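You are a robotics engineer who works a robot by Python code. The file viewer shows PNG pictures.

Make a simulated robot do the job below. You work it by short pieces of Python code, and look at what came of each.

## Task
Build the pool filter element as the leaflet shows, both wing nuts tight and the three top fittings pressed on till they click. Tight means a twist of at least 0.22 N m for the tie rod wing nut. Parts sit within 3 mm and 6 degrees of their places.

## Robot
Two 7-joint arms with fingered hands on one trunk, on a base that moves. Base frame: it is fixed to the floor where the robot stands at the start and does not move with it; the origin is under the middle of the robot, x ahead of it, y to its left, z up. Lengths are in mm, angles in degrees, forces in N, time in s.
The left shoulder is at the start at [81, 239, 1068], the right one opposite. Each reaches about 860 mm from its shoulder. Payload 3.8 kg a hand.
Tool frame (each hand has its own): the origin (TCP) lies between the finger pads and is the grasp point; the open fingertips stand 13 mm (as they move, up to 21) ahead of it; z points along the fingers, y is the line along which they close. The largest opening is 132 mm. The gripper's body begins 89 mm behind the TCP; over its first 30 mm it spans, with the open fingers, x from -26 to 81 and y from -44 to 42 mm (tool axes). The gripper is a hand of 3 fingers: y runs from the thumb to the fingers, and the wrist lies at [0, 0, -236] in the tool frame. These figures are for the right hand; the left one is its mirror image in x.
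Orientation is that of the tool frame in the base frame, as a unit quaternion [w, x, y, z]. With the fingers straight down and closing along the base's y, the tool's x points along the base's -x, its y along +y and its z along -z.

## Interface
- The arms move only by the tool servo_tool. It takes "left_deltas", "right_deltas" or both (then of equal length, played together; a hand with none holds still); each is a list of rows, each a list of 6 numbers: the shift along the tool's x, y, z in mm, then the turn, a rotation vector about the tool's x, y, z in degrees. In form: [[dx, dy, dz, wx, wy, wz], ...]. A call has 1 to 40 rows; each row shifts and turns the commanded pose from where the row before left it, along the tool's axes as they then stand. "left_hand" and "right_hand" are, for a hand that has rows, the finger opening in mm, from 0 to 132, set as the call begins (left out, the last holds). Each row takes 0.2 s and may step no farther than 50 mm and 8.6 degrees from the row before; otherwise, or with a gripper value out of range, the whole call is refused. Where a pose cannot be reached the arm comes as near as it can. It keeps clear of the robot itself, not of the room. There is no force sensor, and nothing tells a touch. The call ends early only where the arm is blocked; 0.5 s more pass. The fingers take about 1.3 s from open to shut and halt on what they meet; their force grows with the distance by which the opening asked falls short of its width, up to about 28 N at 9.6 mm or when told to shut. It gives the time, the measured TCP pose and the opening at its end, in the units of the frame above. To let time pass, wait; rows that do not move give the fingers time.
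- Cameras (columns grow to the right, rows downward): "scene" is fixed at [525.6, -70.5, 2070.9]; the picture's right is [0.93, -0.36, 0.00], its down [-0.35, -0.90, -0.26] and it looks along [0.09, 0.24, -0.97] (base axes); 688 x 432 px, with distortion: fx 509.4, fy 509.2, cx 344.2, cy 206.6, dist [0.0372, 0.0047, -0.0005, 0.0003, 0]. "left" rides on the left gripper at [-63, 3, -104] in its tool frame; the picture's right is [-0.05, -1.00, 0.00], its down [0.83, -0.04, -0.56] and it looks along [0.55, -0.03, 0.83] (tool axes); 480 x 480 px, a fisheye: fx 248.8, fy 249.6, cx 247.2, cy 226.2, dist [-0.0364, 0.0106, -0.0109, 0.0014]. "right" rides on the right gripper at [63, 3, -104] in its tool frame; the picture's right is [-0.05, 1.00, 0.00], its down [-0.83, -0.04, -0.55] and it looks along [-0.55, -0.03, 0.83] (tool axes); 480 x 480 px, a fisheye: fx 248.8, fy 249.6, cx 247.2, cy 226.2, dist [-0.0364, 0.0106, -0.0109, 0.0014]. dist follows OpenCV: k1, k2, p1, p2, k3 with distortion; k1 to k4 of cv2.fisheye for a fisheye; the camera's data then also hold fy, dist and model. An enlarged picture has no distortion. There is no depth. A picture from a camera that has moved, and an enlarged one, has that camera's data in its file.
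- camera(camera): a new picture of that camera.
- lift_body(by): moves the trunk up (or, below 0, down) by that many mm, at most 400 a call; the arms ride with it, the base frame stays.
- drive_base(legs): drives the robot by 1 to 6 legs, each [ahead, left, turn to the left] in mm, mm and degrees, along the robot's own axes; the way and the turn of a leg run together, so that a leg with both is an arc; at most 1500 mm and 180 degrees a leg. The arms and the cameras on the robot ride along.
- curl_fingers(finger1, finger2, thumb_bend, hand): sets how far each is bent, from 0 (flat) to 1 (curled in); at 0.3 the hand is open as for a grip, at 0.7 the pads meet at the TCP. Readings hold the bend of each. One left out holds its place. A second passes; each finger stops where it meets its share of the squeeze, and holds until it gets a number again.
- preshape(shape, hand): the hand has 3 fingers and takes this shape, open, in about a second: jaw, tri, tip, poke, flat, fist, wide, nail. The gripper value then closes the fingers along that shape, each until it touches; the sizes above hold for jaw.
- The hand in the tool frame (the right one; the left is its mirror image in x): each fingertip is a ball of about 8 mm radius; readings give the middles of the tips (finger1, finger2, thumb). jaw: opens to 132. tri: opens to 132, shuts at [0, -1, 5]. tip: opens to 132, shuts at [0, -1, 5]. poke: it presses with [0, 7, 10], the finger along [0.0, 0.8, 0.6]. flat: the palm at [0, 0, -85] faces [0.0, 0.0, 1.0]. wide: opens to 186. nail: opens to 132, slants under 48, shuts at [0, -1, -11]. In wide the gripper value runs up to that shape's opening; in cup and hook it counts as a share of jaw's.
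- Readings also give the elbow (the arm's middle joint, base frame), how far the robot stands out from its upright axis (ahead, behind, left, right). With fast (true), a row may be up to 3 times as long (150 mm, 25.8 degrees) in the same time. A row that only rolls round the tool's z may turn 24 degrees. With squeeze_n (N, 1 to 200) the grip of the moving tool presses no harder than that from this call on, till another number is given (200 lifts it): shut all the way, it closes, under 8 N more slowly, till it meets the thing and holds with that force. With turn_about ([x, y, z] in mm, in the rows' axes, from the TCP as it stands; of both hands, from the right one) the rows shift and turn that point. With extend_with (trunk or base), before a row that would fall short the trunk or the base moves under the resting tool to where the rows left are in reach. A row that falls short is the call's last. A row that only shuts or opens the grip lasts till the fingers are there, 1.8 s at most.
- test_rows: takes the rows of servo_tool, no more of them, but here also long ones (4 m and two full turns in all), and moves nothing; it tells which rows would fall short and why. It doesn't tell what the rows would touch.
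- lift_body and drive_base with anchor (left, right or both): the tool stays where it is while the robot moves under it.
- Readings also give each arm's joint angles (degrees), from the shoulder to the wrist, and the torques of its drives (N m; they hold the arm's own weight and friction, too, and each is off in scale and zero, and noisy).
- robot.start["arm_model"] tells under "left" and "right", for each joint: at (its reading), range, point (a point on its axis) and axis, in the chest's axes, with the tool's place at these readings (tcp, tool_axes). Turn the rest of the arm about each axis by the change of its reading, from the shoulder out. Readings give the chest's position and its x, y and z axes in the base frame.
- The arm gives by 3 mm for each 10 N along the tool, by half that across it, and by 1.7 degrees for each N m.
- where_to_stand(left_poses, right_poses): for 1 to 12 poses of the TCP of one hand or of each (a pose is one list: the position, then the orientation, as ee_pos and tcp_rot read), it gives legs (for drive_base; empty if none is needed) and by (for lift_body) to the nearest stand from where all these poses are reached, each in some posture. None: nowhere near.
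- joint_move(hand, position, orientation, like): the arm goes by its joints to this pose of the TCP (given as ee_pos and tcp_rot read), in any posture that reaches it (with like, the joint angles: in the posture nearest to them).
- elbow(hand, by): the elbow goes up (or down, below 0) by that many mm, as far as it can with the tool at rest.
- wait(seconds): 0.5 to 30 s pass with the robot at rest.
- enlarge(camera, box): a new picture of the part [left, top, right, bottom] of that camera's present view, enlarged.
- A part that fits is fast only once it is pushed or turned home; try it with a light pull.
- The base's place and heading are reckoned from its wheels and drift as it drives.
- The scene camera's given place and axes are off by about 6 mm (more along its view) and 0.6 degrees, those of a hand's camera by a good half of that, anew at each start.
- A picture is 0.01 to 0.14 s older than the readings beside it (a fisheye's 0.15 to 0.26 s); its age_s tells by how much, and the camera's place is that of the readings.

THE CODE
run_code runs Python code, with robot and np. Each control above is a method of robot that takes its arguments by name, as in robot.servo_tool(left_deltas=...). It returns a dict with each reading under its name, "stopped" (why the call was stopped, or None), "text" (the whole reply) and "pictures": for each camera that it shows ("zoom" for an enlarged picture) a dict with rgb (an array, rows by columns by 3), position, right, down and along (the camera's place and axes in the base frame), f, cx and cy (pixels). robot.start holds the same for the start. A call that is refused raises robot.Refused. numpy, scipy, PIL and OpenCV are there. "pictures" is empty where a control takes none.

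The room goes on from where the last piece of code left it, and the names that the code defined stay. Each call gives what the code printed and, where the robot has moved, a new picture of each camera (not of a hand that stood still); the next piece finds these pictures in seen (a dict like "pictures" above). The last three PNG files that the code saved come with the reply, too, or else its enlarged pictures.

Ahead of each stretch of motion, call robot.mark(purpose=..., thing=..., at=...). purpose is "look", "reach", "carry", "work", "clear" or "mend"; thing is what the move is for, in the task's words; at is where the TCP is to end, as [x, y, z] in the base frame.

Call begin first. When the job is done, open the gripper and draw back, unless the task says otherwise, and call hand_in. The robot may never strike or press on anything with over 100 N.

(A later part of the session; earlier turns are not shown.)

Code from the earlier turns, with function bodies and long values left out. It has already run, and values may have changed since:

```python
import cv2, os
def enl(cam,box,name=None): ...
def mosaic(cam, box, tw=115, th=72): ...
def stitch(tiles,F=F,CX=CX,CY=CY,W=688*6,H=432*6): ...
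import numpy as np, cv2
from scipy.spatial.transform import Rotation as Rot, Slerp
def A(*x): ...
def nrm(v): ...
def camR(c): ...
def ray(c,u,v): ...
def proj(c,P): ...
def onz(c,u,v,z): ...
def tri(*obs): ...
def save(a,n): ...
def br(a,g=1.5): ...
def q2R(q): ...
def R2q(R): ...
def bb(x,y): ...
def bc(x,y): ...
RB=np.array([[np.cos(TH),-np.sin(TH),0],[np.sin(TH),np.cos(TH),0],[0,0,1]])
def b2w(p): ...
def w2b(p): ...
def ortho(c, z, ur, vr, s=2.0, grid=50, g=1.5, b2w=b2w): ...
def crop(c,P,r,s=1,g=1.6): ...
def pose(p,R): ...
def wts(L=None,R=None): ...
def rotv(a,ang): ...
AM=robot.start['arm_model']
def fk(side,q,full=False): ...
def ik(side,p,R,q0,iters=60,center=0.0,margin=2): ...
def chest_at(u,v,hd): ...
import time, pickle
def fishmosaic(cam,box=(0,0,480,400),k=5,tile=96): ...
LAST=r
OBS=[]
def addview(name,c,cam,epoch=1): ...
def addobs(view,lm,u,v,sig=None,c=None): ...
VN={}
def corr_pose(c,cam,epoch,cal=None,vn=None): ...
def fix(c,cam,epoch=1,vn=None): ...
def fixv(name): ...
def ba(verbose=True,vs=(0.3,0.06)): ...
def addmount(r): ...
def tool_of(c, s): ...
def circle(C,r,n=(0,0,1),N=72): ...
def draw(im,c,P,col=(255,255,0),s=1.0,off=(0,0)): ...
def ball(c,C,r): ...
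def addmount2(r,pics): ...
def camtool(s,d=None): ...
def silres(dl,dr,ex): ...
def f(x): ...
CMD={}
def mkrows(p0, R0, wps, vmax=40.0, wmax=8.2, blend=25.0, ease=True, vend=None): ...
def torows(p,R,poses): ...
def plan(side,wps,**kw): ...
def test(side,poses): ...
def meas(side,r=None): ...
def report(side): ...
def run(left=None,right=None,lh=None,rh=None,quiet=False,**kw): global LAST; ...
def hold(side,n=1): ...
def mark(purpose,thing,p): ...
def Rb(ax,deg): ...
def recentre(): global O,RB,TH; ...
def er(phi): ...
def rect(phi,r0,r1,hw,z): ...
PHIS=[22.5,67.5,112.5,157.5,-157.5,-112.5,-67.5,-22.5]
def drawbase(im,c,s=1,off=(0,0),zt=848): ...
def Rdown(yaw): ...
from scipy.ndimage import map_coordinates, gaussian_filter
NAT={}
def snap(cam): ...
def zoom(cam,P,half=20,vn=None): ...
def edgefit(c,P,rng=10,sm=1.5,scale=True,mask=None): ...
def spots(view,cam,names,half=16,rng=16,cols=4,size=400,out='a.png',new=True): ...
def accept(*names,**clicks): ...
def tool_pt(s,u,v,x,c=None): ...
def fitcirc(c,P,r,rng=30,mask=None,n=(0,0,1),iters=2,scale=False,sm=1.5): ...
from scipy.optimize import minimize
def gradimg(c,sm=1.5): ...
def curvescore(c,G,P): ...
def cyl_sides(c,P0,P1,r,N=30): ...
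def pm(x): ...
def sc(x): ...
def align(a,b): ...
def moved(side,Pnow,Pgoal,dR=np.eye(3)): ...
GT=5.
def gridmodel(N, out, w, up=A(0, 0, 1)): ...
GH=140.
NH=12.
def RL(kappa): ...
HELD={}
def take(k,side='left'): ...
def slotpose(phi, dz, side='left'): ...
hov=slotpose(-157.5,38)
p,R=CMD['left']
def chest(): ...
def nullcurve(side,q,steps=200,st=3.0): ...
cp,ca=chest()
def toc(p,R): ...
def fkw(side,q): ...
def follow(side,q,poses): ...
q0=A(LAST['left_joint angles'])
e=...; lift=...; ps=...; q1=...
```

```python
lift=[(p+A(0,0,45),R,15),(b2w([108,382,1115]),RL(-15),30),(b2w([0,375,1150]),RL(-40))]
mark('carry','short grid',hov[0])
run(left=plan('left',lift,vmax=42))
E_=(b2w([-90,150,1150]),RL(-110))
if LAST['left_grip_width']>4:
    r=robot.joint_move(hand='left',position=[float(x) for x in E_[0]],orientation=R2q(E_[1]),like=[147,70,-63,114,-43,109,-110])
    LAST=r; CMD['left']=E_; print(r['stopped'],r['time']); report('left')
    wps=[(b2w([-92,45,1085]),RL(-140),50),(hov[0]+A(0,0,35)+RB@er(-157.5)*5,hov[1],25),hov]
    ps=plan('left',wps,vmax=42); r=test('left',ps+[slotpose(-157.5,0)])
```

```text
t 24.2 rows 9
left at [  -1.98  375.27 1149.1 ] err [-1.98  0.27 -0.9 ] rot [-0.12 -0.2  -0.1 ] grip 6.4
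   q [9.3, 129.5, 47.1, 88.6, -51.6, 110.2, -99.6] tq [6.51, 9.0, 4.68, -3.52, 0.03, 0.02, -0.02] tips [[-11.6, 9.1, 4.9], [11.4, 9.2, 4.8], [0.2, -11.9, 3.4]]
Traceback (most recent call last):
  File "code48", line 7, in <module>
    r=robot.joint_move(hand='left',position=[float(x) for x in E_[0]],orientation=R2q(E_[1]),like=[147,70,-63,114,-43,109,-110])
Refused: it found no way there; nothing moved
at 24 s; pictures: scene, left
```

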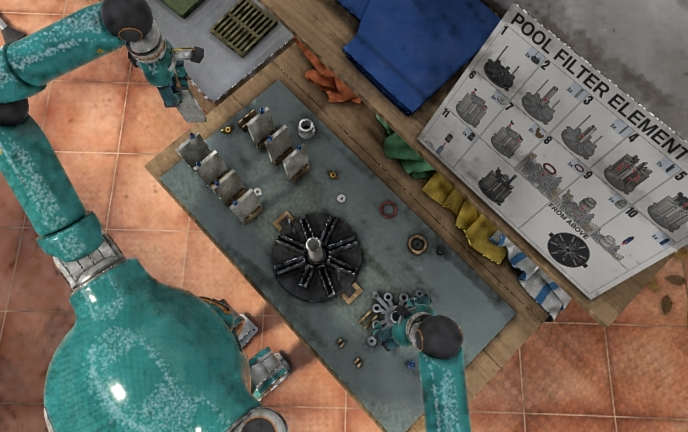

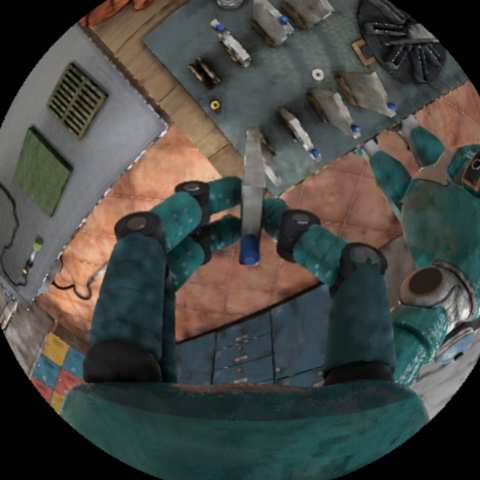

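```python
q1=A(LAST['left_joint angles'])
cands=[((-60,170,1150),-90,0),((-40,200,1150),-60,0),((-60,170,1150),-90,8),((-30,250,1150),-50,8),((-80,120,1140),-110,8),((-50,120,1150),-90,10)]
CC=[]
for P_,k_,tl in cands:
    E_=(b2w(P_),Rb([1,0,0],-tl*0.7)@Rb([0,1,0],-tl*0.7)@RL(k_))
    q2,e=ik('left',*toc(*E_),[140,50,-70,110,-55,100,k_],center=8)
    tr=[fkw('left',q1+(q2-q1)*t) for t in np.linspace(0,1,21)]
    print(P_,k_,tl,np.round(q2),round(e,1),'min bottom',min((P+Q[:,2]*129)[2] for P,Q in tr),'min tcp',min(P[2] for P,Q in tr),'tilt',max(np.degrees(np.arccos(-Q[2,2])) for P,Q in tr))
    CC.append((E_,q2))
    test('left',[E_])
```

```text
(-60, 170, 1150) -90 0 [148.  73. -68. 111. -46. 110. -99.] 0.0 min bottom 997.2613092082163 min tcp 1115.644483685817 tilt 23.47509684201645
left 1 every row is in reach | left fingertips at the last pose, as now bent (base frame): [[436.0, 276.0, 1145.0], [427.0, 298.0, 1145.0], [412.0, 279.0, 1147.0]]
(-40, 200, 1150) -60 0 [148.  77. -71. 108. -49. 111. -76.] 0.0 min bottom 993.1400690699655 min tcp 1113.2581068936868 tilt 21.406607609106658
left 1 every row is in reach | left fingertips at the last pose, as now bent (base frame): [[445.0, 319.0, 1145.0], [426.0, 334.0, 1145.0], [423.0, 310.0, 1147.0]]
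(-60, 170, 1150) -90 8 [144.  77. -61. 115. -49. 106. -98.] 0.0 min bottom 1003.8504903366501 min tcp 1123.2350878457908 tilt 22.575627912468462
left 1 every row is in reach | left fingertips at the last pose, as now bent (base frame): [[436.0, 276.0, 1147.0], [427.0, 298.0, 1145.0], [412.0, 279.0, 1146.0]]
(-30, 250, 1150) -50 8 [142.  88. -64. 111. -52. 110. -74.] 0.0 min bottom 1001.3129742031498 min tcp 1124.3766814475885 tilt 17.449384025175345
left 1 every row is in reach | left fingertips at the last pose, as now bent (base frame): [[436.0, 372.0, 1147.0], [415.0, 383.0, 1143.0], [416.0, 359.0, 1147.0]]
(-80, 120, 1140) -110 8 [ 144.   69.  -59.  117.  -49.  103. -108.] 0.0 min bottom 1001.6010823543124 min tcp 1118.57518386684 tilt 25.842283582198892
left 1 every row is in reach | left fingertips at the last pose, as now bent (base frame): [[433.0, 218.0, 1137.0], [432.0, 242.0, 1135.0], [412.0, 229.0, 1135.0]]
(-50, 120, 1150) -90 10 [145.  69. -62. 113. -52. 102. -94.] 0.0 min bottom 1001.4488353437127 min tcp 1118.1897696026201 tilt 26.192892767291685
left 1 every row is in reach | left fingertips at the last pose, as now bent (base frame): [[464.0, 233.0, 1148.0], [456.0, 256.0, 1145.0], [440.0, 236.0, 1145.0]]
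at 24 s; pictures: scene
```

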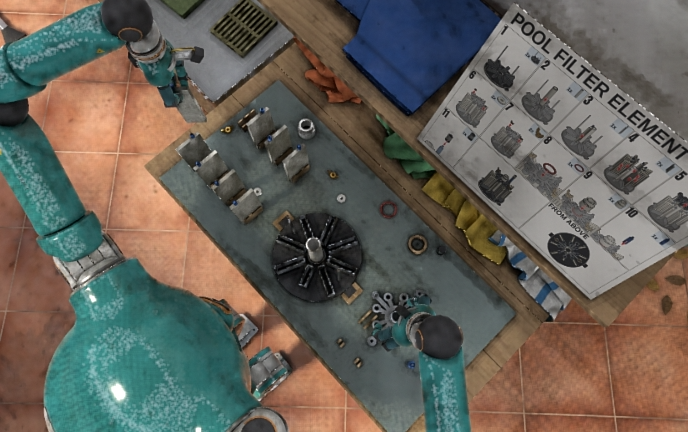

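```python
for i in (4,2,3):
    E_,q2=CC[i]
    try:
        r=robot.joint_move(hand='left',position=[float(x) for x in E_[0]],orientation=R2q(E_[1]),like=[float(x) for x in q2])
        LAST=r; CMD['left']=E_; print(i,r['stopped'],r['time']); report('left'); break
    except robot.Refused as e: print(i,e)
```

```text
4 it found no way there; nothing moved
2 it found no way there; nothing moved
3 it found no way there; nothing moved
at 24 s; pictures: scene
```

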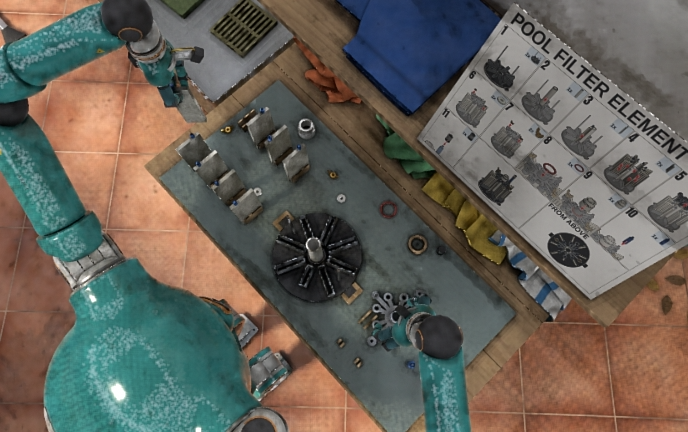

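```python
def ikl(side,p,R,q0,iters=8,margin=2):
    rng=A(AM[side]['range']); q=A(q0).copy(); lo=rng[:,0]+margin; hi=rng[:,1]-margin
    for it in range(iters):
        P,Rr,pts,axs=fk(side,q,True)
        e=np.r_[p-P,300*Rot.from_matrix(R@Rr.T).as_rotvec()]; n=np.linalg.norm(e)
        if n<0.1: break
        J=np.vstack([np.cross(axs,P-pts).T,300*axs.T])
        for k in range(3):
            dq=np.degrees(J.T@np.linalg.solve(J@J.T+25*np.eye(6),e))
            bad=((q>=hi-1e-6)&(dq>0))|((q<=lo+1e-6)&(dq<0))
            if not bad.any(): break
            J[:,bad]=0
        q=np.clip(q+dq,lo,hi)
    return q,n
def sim(side,q,poses):
    qs=[]; em=0
    for p,R in poses: q,e=ikl(side,*toc(p,R),q); qs.append(q); em=max(em,e)
    return np.array(qs),em
def tiltR(du,dv): return RB@Rot.from_rotvec(np.radians([dv,-du,0])).as_matrix()@RB.T
res=[]; t0=time.time()
for u1 in (-120,-160):
  for v1 in (400,330,260):
    for z1_ in (1050,1110):
      for tu,tv in ((0,0),(15,-10),(25,-15)):
        wps=[(b2w([-100,(375+v1)/2,1135]),tiltR(tu/2,tv/2)@RL(-55),40),(b2w([u1,v1,z1_]),tiltR(tu,tv)@RL(-70),40),(b2w([-125,120,1060]),tiltR(tu/2,tv/2)@RL(-125),50),(hov[0]+A(0,0,35)+RB@er(-157.5)*15,hov[1],25),hov]
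        ps=plan('left',wps,vmax=42); qs,em=sim('left',q1,ps)
        print(u1,v1,z1_,tu,tv,len(ps),round(em,1),np.round(qs[-1]),'minj2 first half',qs[:len(qs)//2,1].min().round())
print(time.time()-t0)
```

```text
-120 400 1050 0 0 18 0.1 [ 117.   30.  -51.  109.  -79.  111. -140.] minj2 first half 83.0
-120 400 1050 15 -10 18 0.1 [ 119.   32.  -54.  109.  -77.  109. -141.] minj2 first half 102.0
-120 400 1050 25 -15 19 440.4 [  25.  145.   24.  129.  -34.   43. -170.] minj2 first half 116.0
-120 400 1110 0 0 17 489.7 [ 142.   41.  -81.  110.  -63.   84. -150.] minj2 first half 115.0
-120 400 1110 15 -10 18 0.1 [ 121.   33.  -56.  109.  -76.  106. -142.] minj2 first half 100.0
-120 400 1110 25 -15 19 1.0 [ 117.   30.  -51.  109.  -79.  112. -140.] minj2 first half 116.0
-120 330 1050 0 0 18 737.6 [ 168.   15. -145.   91. -162.  -55.  -43.] minj2 first half 110.0
-120 330 1050 15 -10 18 247.3 [-17. 145.  68. 119. -42.  63. 170.] minj2 first half 96.0
-120 330 1050 25 -15 19 638.3 [ 87. 145. -44. 103. 162. -27. -28.] minj2 first half 88.0
-120 330 1110 0 0 17 565.7 [-29. 145.  80. 109. -38.  68. 170.] minj2 first half 118.0
-120 330 1110 15 -10 18 0.1 [ 117.   30.  -51.  109.  -79.  112. -140.] minj2 first half 77.0
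-120 330 1110 25 -15 19 688.8 [-29. 145.  80. 109. -38.  67. 170.] minj2 first half 97.0
-120 260 1050 0 0 18 736.2 [ 168.   15. -145.   91. -162.  -55.  -43.] minj2 first half 121.0
-120 260 1050 15 -10 18 971.4 [ 168.   15. -145.   91. -162.  -55.  -43.] minj2 first half 108.0
-120 260 1050 25 -15 19 937.0 [ 168.   15. -145.   90. -162.  -57.  -43.] minj2 first half 101.0
-120 260 1110 0 0 18 495.3 [ 18. 145.  30. 133. -31.  42. 170.] minj2 first half 122.0
-120 260 1110 15 -10 18 819.7 [ 168.  145. -145.  142.  162.  113.  115.] minj2 first half 113.0
-120 260 1110 25 -15 19 807.8 [  34.  145.   17.  111.  -43.   31. -164.] minj2 first half 106.0
-160 400 1050 0 0 18 0.1 [ 117.   30.  -51.  109.  -79.  111. -140.] minj2 first half 89.0
-160 400 1050 15 -10 18 1187.8 [ -64.  -21.  145.  142. -162.  113.  170.] minj2 first half 119.0
-160 400 1050 25 -15 19 257.7 [ 168.   34. -123.  100.  -27.   62.  170.] minj2 first half 116.0
-160 400 1110 0 0 18 3.0 [ 122.   34.  -57.  109.  -75.  105. -142.] minj2 first half 89.0
-160 400 1110 15 -10 18 0.1 [ 122.   33.  -57.  109.  -76.  105. -142.] minj2 first half 102.0
-160 400 1110 25 -15 19 675.1 [ -64.    6. -102.  142.   61.   50. -170.] minj2 first half 116.0
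-160 330 1050 0 0 18 0.0 [ 123.   34.  -59.  109.  -75.  104. -142.] minj2 first half 86.0
-160 330 1050 15 -10 18 442.0 [  67.  145.  -18.  114.  -29.   20. -155.] minj2 first half 90.0
-160 330 1050 25 -15 19 623.8 [ 168.   15. -145.   91. -162.  -55.  -43.] minj2 first half 87.0
-160 330 1110 0 0 18 857.8 [ 168.   34. -123.  100.  -27.   62.  170.] minj2 first half 118.0
-160 330 1110 15 -10 18 465.7 [-29. 145.  80. 109. -38.  68. 170.] minj2 first half 117.0
-160 330 1110 25 -15 19 1031.1 [ 168.   15. -145.   91. -162.  -55.  -43.] minj2 first half 95.0
-160 260 1050 0 0 19 719.5 [ 129.   38.  -66.  110.  -71.   97. -145.] minj2 first half 119.0
-160 260 1050 15 -10 19 639.3 [  43.  134.   35.  135.  -35.   82. -170.] minj2 first half 106.0
-160 260 1050 25 -15 19 1037.4 [ 168.  145.  145.  142.  162. -113.  170.] minj2 first half 82.0
-160 260 1110 0 0 18 350.4 [ 168.   34. -123.  100.  -27.   62.  170.] minj2 first half 121.0
-160 260 1110 15 -10 18 848.7 [ -64.  145.  145.  142.  153. -113. -170.] minj2 first half 111.0
-160 260 1110 25 -15 19 1064.2 [-64. 102. 145. 142. -80. 113. 137.] minj2 first half 104.0
7.308030605316162
at 24 s; pictures: none, as the robot has not moved
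```

```python
def mk(u1,v1,z1_,tu,tv,vmax=42):
    wps=[(b2w([-100,(375+v1)/2,1135]),tiltR(tu/2,tv/2)@RL(-55),40),(b2w([u1,v1,z1_]),tiltR(tu,tv)@RL(-70),40),(b2w([-125,120,1060]),tiltR(tu/2,tv/2)@RL(-125),50),(hov[0]+A(0,0,35)+RB@er(-157.5)*15,hov[1],25),hov]
    return plan('left',wps,vmax=vmax,wmax=8.2*vmax/42)
for a in [(-120,400,1050,0,0),(-140,400,1050,0,0),(-160,400,1050,0,0),(-140,400,1080,0,0),(-160,400,1110,15,-10),(-140,380,1050,0,0),(-160,330,1050,0,0),(-120,400,1050,15,-10)]:
    qs,em=sim('left',q1,mk(*a,vmax=8)); d=np.abs(np.diff(qs,axis=0)).max(1)
    print(a,round(em,1),'max step/8mm',d.max().round(1),np.round(qs[-1])); 
    r=robot.test_rows(left_deltas=torows(*CMD['left'],mk(*a)+[slotpose(-157.5,0)])); print('    ',r['text'].split('\n')[0][:230])
```

```text
(-120, 400, 1050, 0, 0) 0.1 max step/8mm 7.2 [ 117.   30.  -51.  109.  -79.  111. -141.]
     every row is in reach
(-140, 400, 1050, 0, 0) 0.1 max step/8mm 7.0 [ 117.   30.  -51.  109.  -79.  111. -141.]
     every row is in reach
(-160, 400, 1050, 0, 0) 0.1 max step/8mm 6.8 [ 117.   30.  -51.  109.  -79.  111. -141.]
     every row is in reach
(-140, 400, 1080, 0, 0) 0.1 max step/8mm 6.7 [ 118.   30.  -52.  109.  -79.  111. -141.]
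     every row is in reach
(-160, 400, 1110, 15, -10) 0.1 max step/8mm 15.9 [ 120.   32.  -55.  109.  -77.  108. -141.]
     every row is in reach
(-140, 380, 1050, 0, 0) 0.1 max step/8mm 7.6 [ 117.   30.  -51.  109.  -79.  111. -141.]
     every row is in reach
(-160, 330, 1050, 0, 0) 0.1 max step/8mm 10.8 [ 117.   30.  -51.  109.  -79.  111. -141.]
     every row is in reach
(-120, 400, 1050, 15, -10) 0.1 max step/8mm 17.0 [ 122.   34.  -57.  109.  -76.  105. -142.]
     every row is in reach
at 24 s; pictures: scene
```

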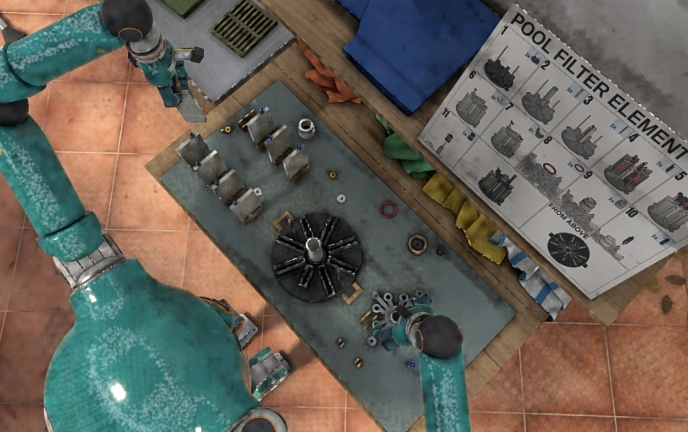

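```python
ps=mk(-140,392,1075,0,0,vmax=32)
r=test('left',ps+[slotpose(-157.5,0)])
if 'every row is in reach' in r['text']:
    mark('carry','short grid',hov[0]); run(left=ps)
```

```text
left 23 every row is in reach | left fingertips at the last pose, as now bent (base frame): [[502.0, 96.0, 945.0], [519.0, 112.0, 945.0], [495.0, 119.0, 947.0]]
t 29.5 rows 22
left at [-50.55 -21.84 988.7 ] err [ 0.12 -0.52  0.57] rot [ 0.   -0.23 -0.1 ] grip 6.4
   q [128.8, 37.4, -65.2, 109.7, -71.1, 97.4, -144.1] tq [14.04, 4.37, 6.05, -1.99, -0.09, -0.03, -0.02] tips [[-11.6, 9.1, 4.9], [11.4, 9.2, 4.8], [0.2, -11.9, 3.4]]
at 29 s; pictures: scene, left
```

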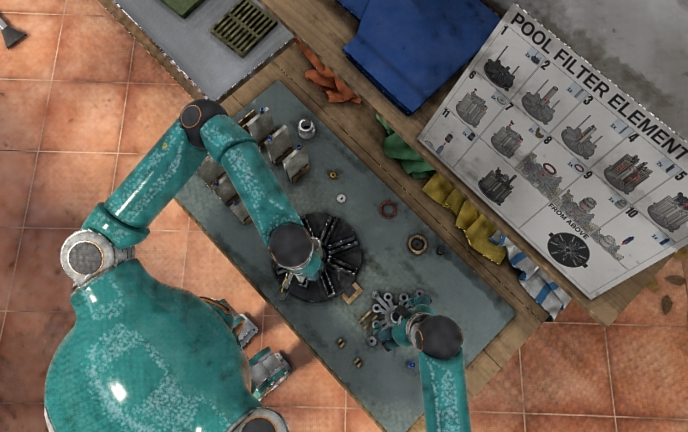

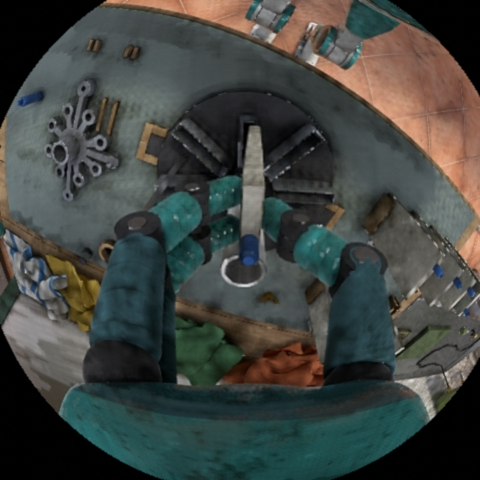

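```python
spots('L3','left',['neck','mholeN','mholeF','mvent','jRN','jRF','pipe2','A4'],cols=4,size=400,rng=24)
def show(cam,box,curves,s=2,vn=None,g=1.6):
    z=fix(robot.enlarge(camera=cam,box=[int(b) for b in box])['pictures']['zoom'],cam,vn=vn); im=cv2.resize(br(z['rgb'],g),None,fx=s,fy=s,interpolation=cv2.INTER_CUBIC)
    for e in curves:
        if isinstance(e,tuple): draw(im,z,e[0],e[1],s=s)
        else: draw(im,z,e,s=s)
    return im,z
def slots(): return [rect(ph,30.3,79.7 if ph==-157.5 else 101.7,8,851.2) for ph in PHIS]
pt,Rt=tool_of(NAT['left'],'left')
gm=[(e,(0,255,255)) for e in gridmodel(pt+Rt@HELD['N'],Rt@HELD['out'],HELD['w'],Rt@HELD['up']).values()]
i1,_=show('left',[200,100,300,200],slots()+gm); i2,_=show('left',[200,185,300,285],slots()+gm); save(np.hstack([i1,i2]),'b.png')
snap('right'); i3,_=show('right',[240,190,390,340],slots()+gm,vn=VN['R4']); save(i3,'c.png')
```

```text
neck shift px [5.34 3.67] rad 15.8
mholeN shift px [4.89 7.76] rad 10.8
mholeF shift px [4.75 1.12] rad 10.84
mvent shift px [-3.03  2.2 ] rad 2.78
pipe2 shift px [-14.23 -10.39] rad 15.82
A4 shift px [-8.63  1.96] rad 2.57
at 29 s; pictures: a.png, b.png, c.png
```

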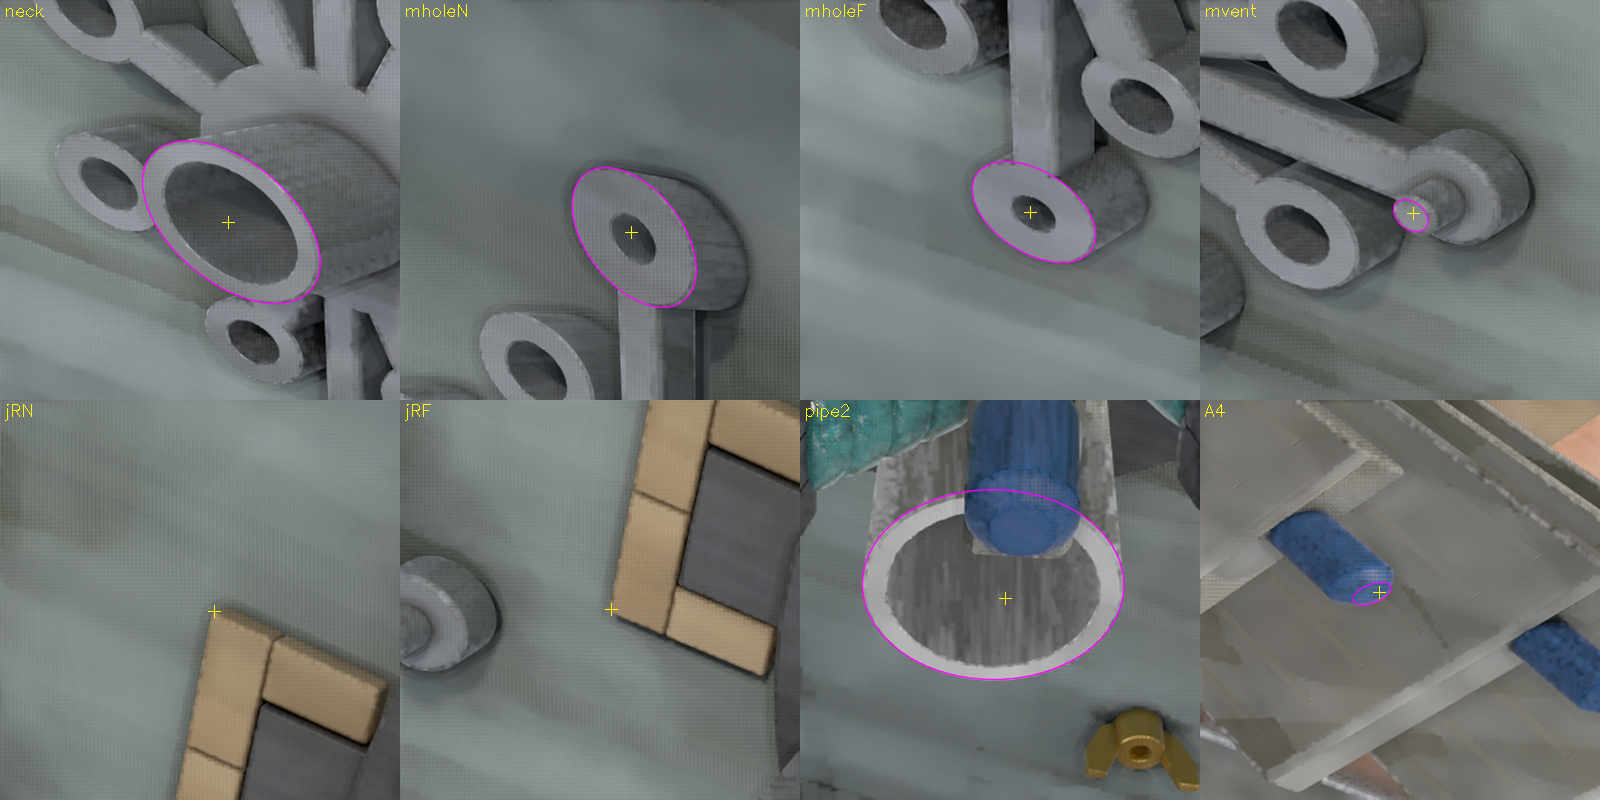

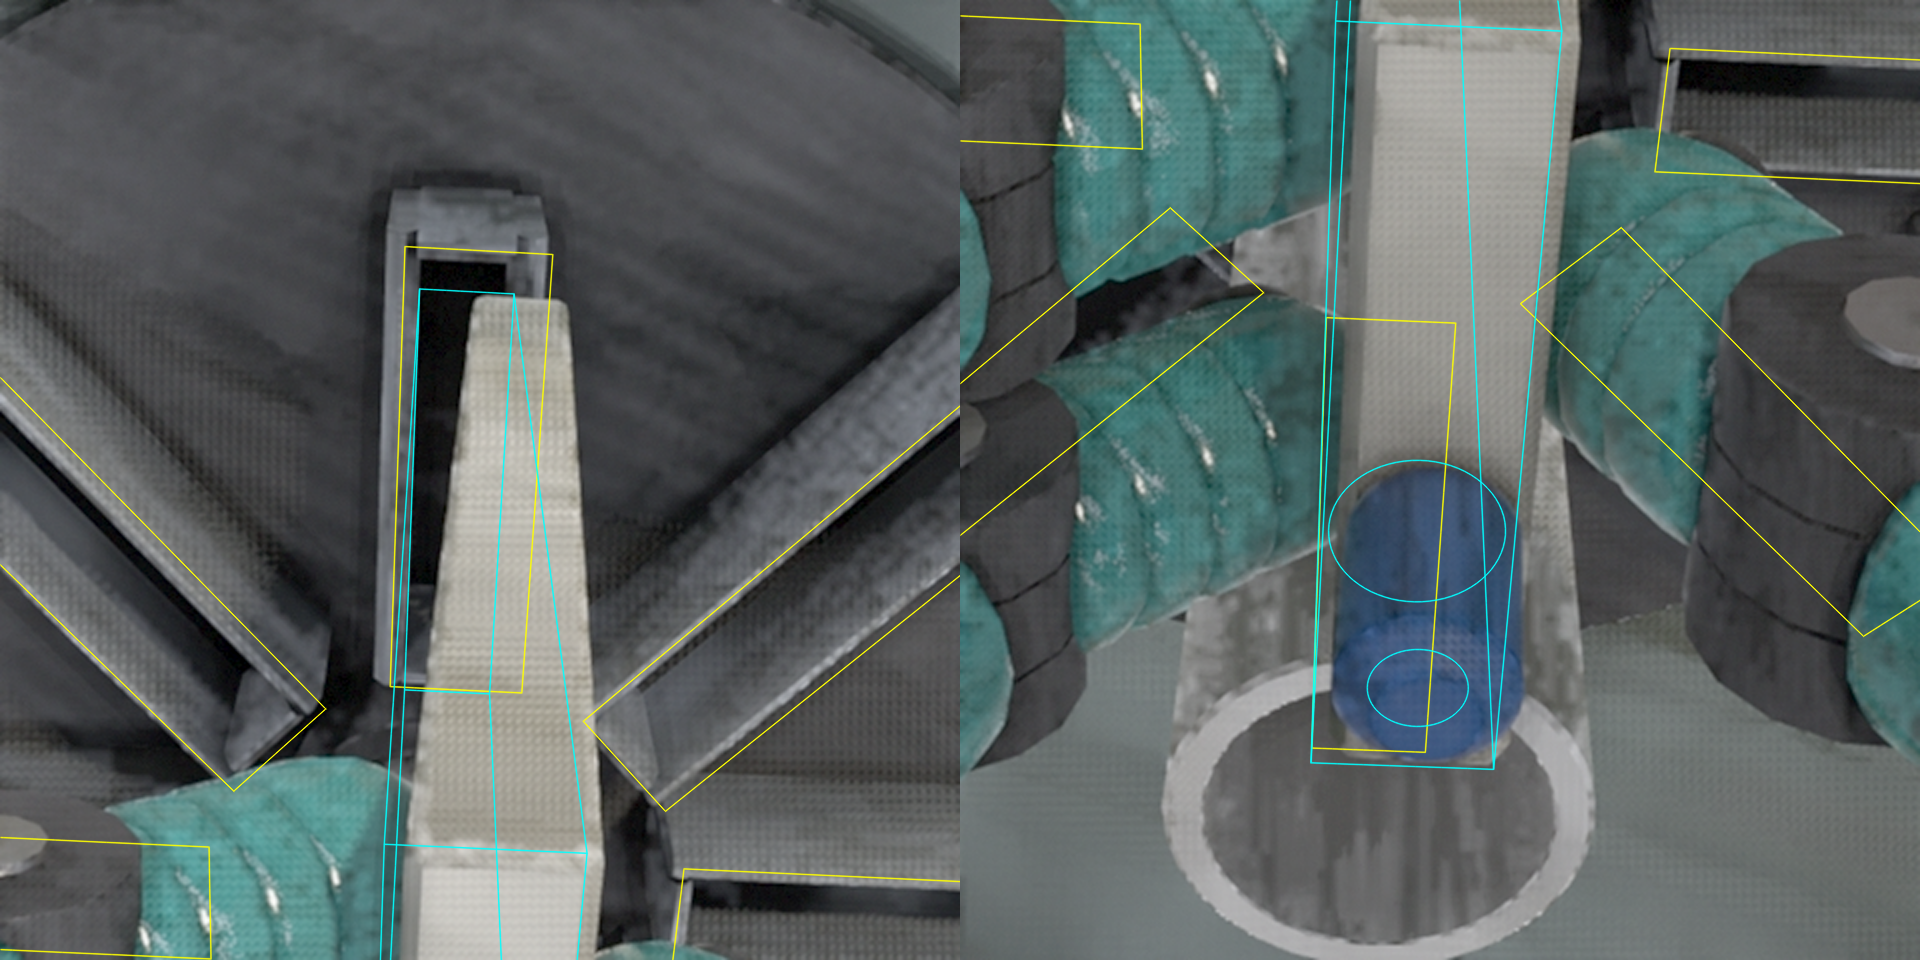

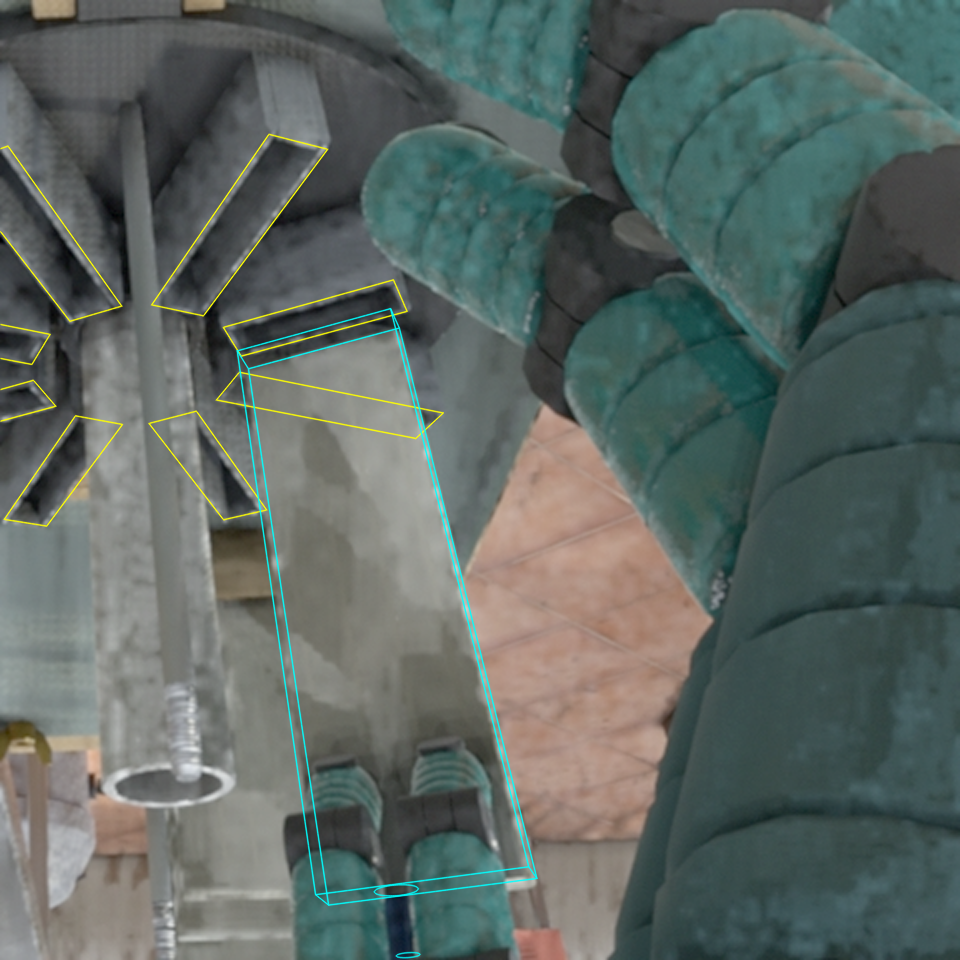

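```python
spots('L3','left',['neck','mholeN','mholeF','mvent','jRN','jRF','pipe2','A4'],cols=4,size=400,rng=24,out='x.png',new=False); os.remove('x.png')
accept('neck','mholeN','mholeF','mvent','pipe2',jRN=(214,610),jRF=(611,613))
OBS[:]=[(v,k,dc,0.0009 if v=='L3' else sg) for v,k,dc,sg in OBS]
ba(1); recentre(); print(VN['L3'],camtool('left')[0])
lib6=r'''
def gridcurves(N,out,up,w,cam,kind):
    out=nrm(out-up*(out@up)); n=np.cross(up,out); top=N-up*NH
    C=lambda a,b,c_: top+out*(-16+a*w)+n*GT*b-up*GH*c_
    e=cam-top; E=[]
    if kind=='end':
        a=1 if e@out>0 else 0
        for b in (1,-1): E.append((np.linspace(C(a,b,0.02),C(a,b,0.98),40),1.0))
        E.append((np.linspace(C(a,.7,0.995),C(a,-.7,0.995),8),1.0))
        E.append((np.linspace(C(a,.7,0.002),C(a,-.7,0.002),8),0.4))
        for b in (1,-1): E.append((np.linspace(C(0.03,b,0.005),C(0.97,b,0.005),30),0.7))
        E.append((circle(N,2.35,up,36),0.5))
        cb=circle(top,4.5,up,36); d=nrm(e-up*(e@up)); m=(cb-top)@d>2; cb=cb[m]; cb=cb[np.argsort((cb-top)@n)]; cb=cb[np.r_[True,np.linalg.norm(np.diff(cb,axis=0),axis=1)>1e-3]]
        E.append((cb,0.7))
    else:
        b=1 if e@n>0 else -1
        for a in (0,1):
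            sg=1 if a else -1; endvis=(cam-C(a,0,.5))@out*sg>0
            E.append((np.linspace(C(a,-b if endvis else b,0.2),C(a,-b if endvis else b,0.97),40),1.0))
        E.append((np.linspace(C(0.05,b,1),C(0.95,b,1),20),1.0))
    return E
def gridfit(views,N0,out0,up0,w,grip,starts=None):
    Gs={}
    def pose(x):
        dR=Rot.from_rotvec(np.radians(x[3]*out0+x[4]*np.cross(up0,out0)+x[5]*up0)).as_matrix()
        t=x[0]*out0+x[1]*np.cross(up0,out0)+x[2]*up0
        return grip+t+dR@(N0-grip),dR@out0,dR@up0
    def cost(x,sm):
        N,o,u=pose(x); s=0
        for i,(zs,kind) in enumerate(views):
            for P,wt in gridcurves(N,o,u,w,zs[0]['position'],kind):
                best=None
                tot=0; cnt=0; done=np.zeros(len(P),bool)
                for j,z in enumerate(zs):
                    if (i,j,sm) not in Gs: Gs[i,j,sm]=gradimg(z,sm)
                    G=Gs[i,j,sm]; uv=proj(z,P); t=np.gradient(uv,axis=0); t/=np.linalg.norm(t,axis=1)[:,None]+1e-9
                    m=(uv>1).all(1)&(uv[:,0]<z['rgb'].shape[1]-2)&(uv[:,1]<z['rgb'].shape[0]-2)&~done; done|=m
                    if not m.any(): continue
                    co=[uv[m,1],uv[m,0]]
                    g=np.stack([map_coordinates(G[0][...,k],co,order=1)*t[m,1]-map_coordinates(G[1][...,k],co,order=1)*t[m,0] for k in range(3)],1)
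                    tot+=np.sqrt(np.linalg.norm(g,axis=1)+0.1).sum()
                s+=wt*tot/len(P)
        return -s+0.02*(x[0]**2+x[1]**2*0.3+2*x[2]**2)
    res=[]
    for x0 in (starts or [A(0,0,0,a,0,0) for a in (-3,-1.5,0,1.5,3)]):
        x=A(x0)
        for sm,stp in ((5,0.8),(1.5,0.25)):
            r=minimize(cost,x,args=(sm,),method='Nelder-Mead',options=dict(initial_simplex=x+np.vstack([np.zeros(6),np.eye(6)*stp]),maxfev=260,xatol=0.03,fatol=0.003)); x=r.x
        res.append((r.fun,x))
    res.sort(key=lambda t:t[0]); print([(round(f,2),np.round(x,1).tolist()) for f,x in res[:3]])
    return pose(res[0][1])
def zbox(cam,box,vn=None): return fix(robot.enlarge(camera=cam,box=[int(b) for b in box])['pictures']['zoom'],cam,vn=vn)
def zfit(cam,Ps,pad=10,vn=None,minsz=50):
    uv=proj(fix(NAT[cam],cam,vn=vn),np.vstack(Ps)); c=(uv.min(0)+uv.max(0))/2; h=max((uv.max(0)-uv.min(0)).max()/2+pad,minsz/2)
    H,W=NAT[cam]['rgb'].shape[:2]
    return zbox(cam,[max(c[0]-h,0),max(c[1]-h,0),min(c[0]+h,W),min(c[1]+h,H)],vn)
def over(z,curves,s=2,g=1.6):
    im=cv2.resize(br(z['rgb'],g),None,fx=s,fy=s,interpolation=cv2.INTER_CUBIC)
    for e in curves:
        if isinstance(e,tuple): draw(im,z,e[0],e[1],s=s)
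        else: draw(im,z,e,s=s)
    return im
def gridreport(N,o,u,w,phi):
    e=RB@er(phi); n=RB@er(phi+90); b=N-u*(NH+GH); O_=b2w([0,0,0])
    print('nipple r,lat,z',(N-O_)@e,(N-O_)@n,N[2],'| bottom r,lat,z',(b-O_)@e,(b-O_)@n,b[2],'| yaw',np.degrees(np.arctan2(o@n,o@e)))
'''
open('lib6.py','w').write(lib6); exec(lib6)
t0=time.time()
pt,Rt=tool_of(NAT['left'],'left')
zl=[zbox('left',[200,100,300,200],VN['L3']),zbox('left',[200,185,300,285],VN['L3'])]; zr=[zbox('right',[255,215,355,315],VN['R4'])]
N_,o_,u_=gridfit([(zl,'end'),(zr,'side')],pt+Rt@HELD['N'],Rt@HELD['out'],Rt@HELD['up'],44,pt+Rt@A(0,0,4.5))
gridreport(N_,o_,u_,44,-157.5); print(time.time()-t0)
gm=[(e,(0,255,255)) for e in gridmodel(N_,o_,44,u_).values()]
save(np.hstack([over(z,slots()+gm,1.4) for z in zl+zr]),'a.png')
```

```text
neck shift px [5.33 3.66] rad 15.8
mholeN shift px [4.88 7.76] rad 10.8
mholeF shift px [4.77 1.18] rad 10.84
mvent shift px [-2.99  2.22] rad 2.78
pipe2 shift px [-14.25 -10.39] rad 15.82
A4 shift px [-8.63  1.98] rad 2.56
cost 45.58934558490579 124
scene [ 0.37  1.04 11.88  0.15  0.02 -0.16] +- [2.14 2.11 2.01 0.1  0.1  0.1 ]
left [ 0.32 -0.58 -1.89  0.18 -0.03  0.1 ] +- [0.45 0.77 1.12 0.09 0.09 0.07]
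right [ 1.88  1.73  3.81 -0.23 -0.11 -0.05] +- [0.41 0.76 1.06 0.06 0.07 0.06]
drift [ 2.39  0.33 -0.6 ] [0.73 0.81 0.08]
[544.1  148.72   0.  ] 22.174886318774263
[ 0.23  0.36 -0.6   0.01 -0.01  0.02] [ -64.61    2.84 -105.14]
[(np.float64(-33.62), [0.3, -2.1, 1.6, -1.9, 0.1, -0.1]), (np.float64(-33.59), [0.2, -2.1, 1.1, -1.9, 0.1, -0.1]), (np.float64(-22.36), [0.1, -1.1, -0.7, 2.1, -1.4, -0.3])]
nipple r,lat,z 49.97812510870636 -0.7034275155184723 1012.6472206879936 | bottom r,lat,z 49.06090356903511 -5.532027772630901 860.7267042190052 | yaw -0.05734849338038227
25.98789620399475
at 29 s; pictures: none, as the robot has not moved
```

View /workdir/runs/start0/a.png

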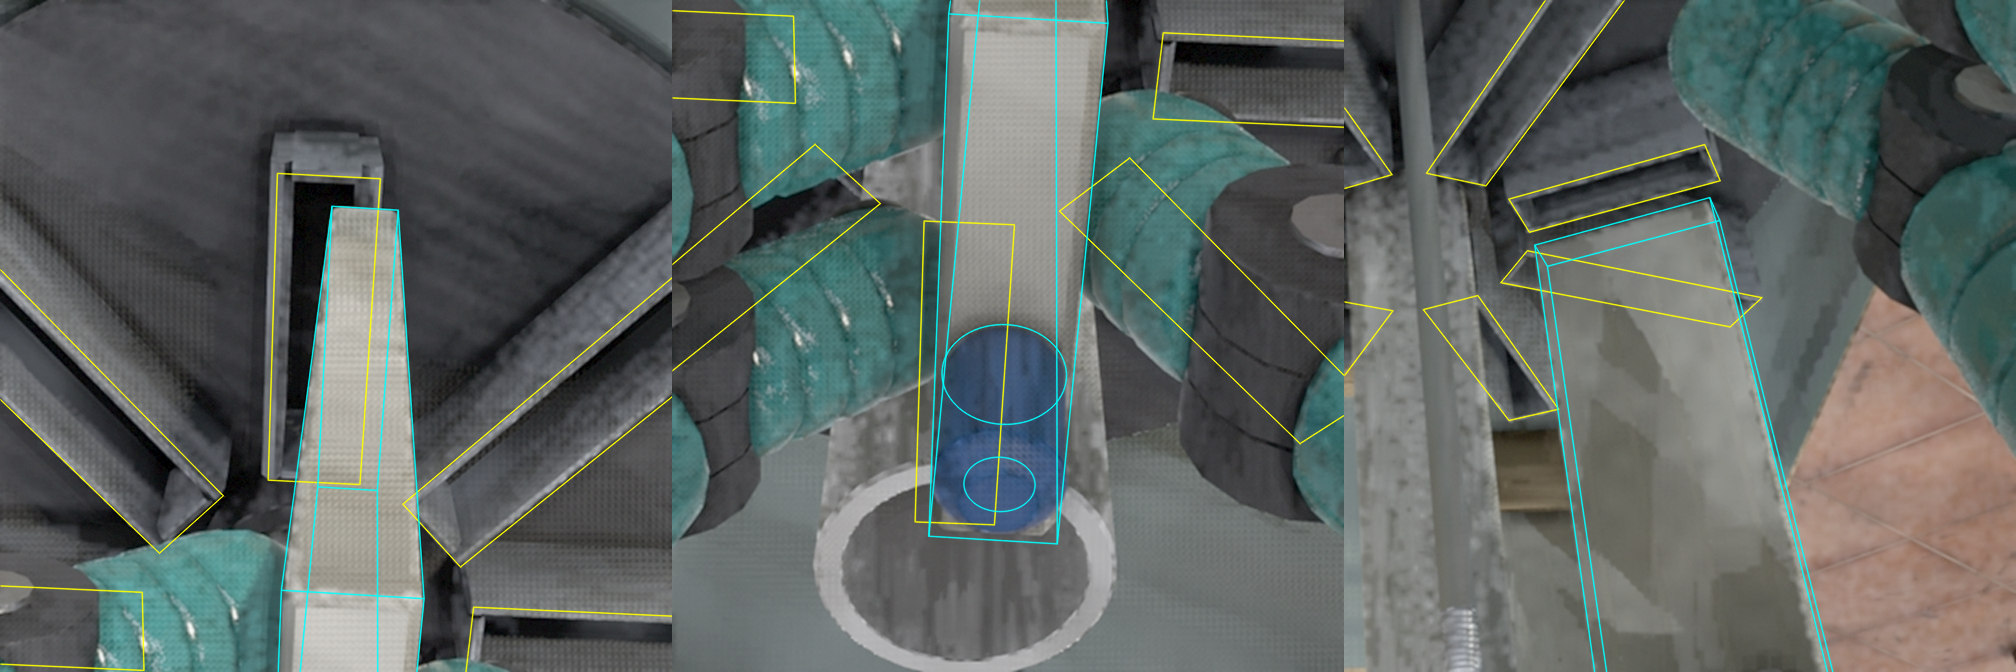

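```python
def setheld(N,o,u,side='left'):
    p,R=CMD[side]; HELD.update(N=R.T@(N-p),out=R.T@o,up=R.T@u)
H0=dict(HELD); setheld(N_,o_,u_); print(H0,HELD)
mark('carry','short grid',slotpose(-157.5,0)[0])
run(left=plan('left',[(*slotpose(-157.5,33),3),slotpose(-157.5,22)],vmax=6))
snap('left'); snap('right')
pt,Rt=CMD['left']; gm=[(e,(0,255,255)) for e in gridmodel(pt+Rt@HELD['N'],Rt@HELD['out'],44,Rt@HELD['up']).values()]
save(np.hstack([over(zbox('left',[210,100,290,180]),slots()+gm,1.6),over(zbox('right',[265,210,325,270],VN['R4']),slots()+gm,1.6)]),'a.png')
```

```text
{'name': 'B1', 'N': array([  5.97,  -0.31, -23.17]), 'out': array([-1.,  0.,  0.]), 'up': array([ 0.,  0., -1.]), 'w': 44} {'name': 'B1', 'N': array([  5.03,  -0.58, -24.52]), 'out': array([-1.  , -0.  ,  0.01]), 'up': array([-0.01,  0.03, -1.  ]), 'w': 44}
t 30.6 rows 5
left at [-50.06 -21.08 971.8 ] err [-0.53  0.9   0.96] rot [-0.02  0.03  0.06] grip 6.4
   q [126.4, 38.2, -65.5, 111.9, -73.7, 94.9, -143.7] tq [14.33, 3.6, 6.15, -1.47, -0.08, -0.08, -0.03] tips [[-11.6, 9.1, 4.9], [11.4, 9.2, 4.8], [0.2, -11.9, 3.4]]
at 31 s; pictures: scene, left, a.png
```

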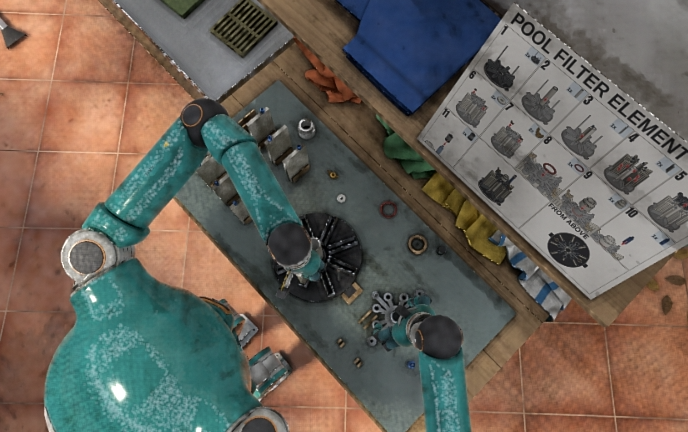

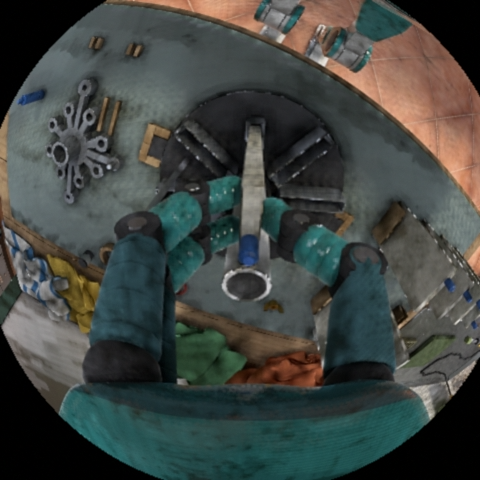

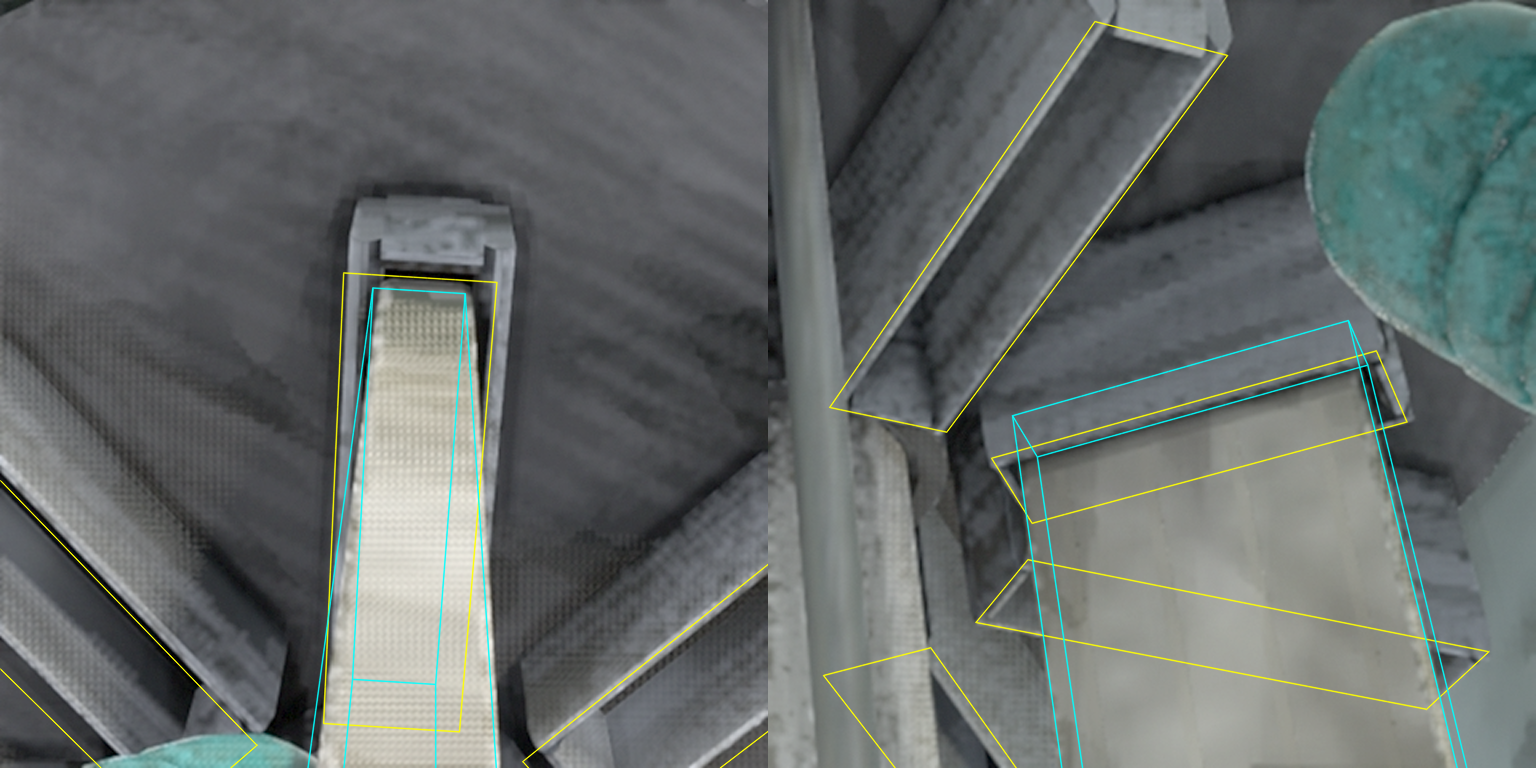

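```python
for n,(u,v,x) in dict(fPIP=(138,222,-24),fDIP=(191,188,-22),tPIP=(362,253,-12),tDIP=(303,218,-10)).items(): print(n,tool_pt('left',u,v,x))
run(left=plan('left',[slotpose(-157.5,-0.7)],vmax=8))
snap('left'); print(w2b(tool_of(NAT['left'],'left')[0]),w2b(CMD['left'][0]))
```

```text
fPIP [-24.    35.22 -44.  ]
fDIP [-22.    23.68 -14.5 ]
tPIP [-12.   -42.14 -40.54]
tDIP [-10.   -24.15 -14.57]
t 31.7 rows 4
left at [-50.74 -22.21 948.7 ] err [-1.21 -0.23  0.56] rot [-0.02  0.03 -0.04] grip 6.4
   q [124.2, 37.6, -67.0, 113.4, -76.4, 93.4, -142.9] tq [13.95, 3.35, 5.64, -1.17, -0.08, 0.06, 0.01] tips [[-11.6, 9.1, 4.9], [11.4, 9.2, 4.8], [0.2, -11.9, 3.4]]
[-51.31 -23.18 949.97] [-49.53 -21.98 948.14]
at 32 s; pictures: scene, left
```

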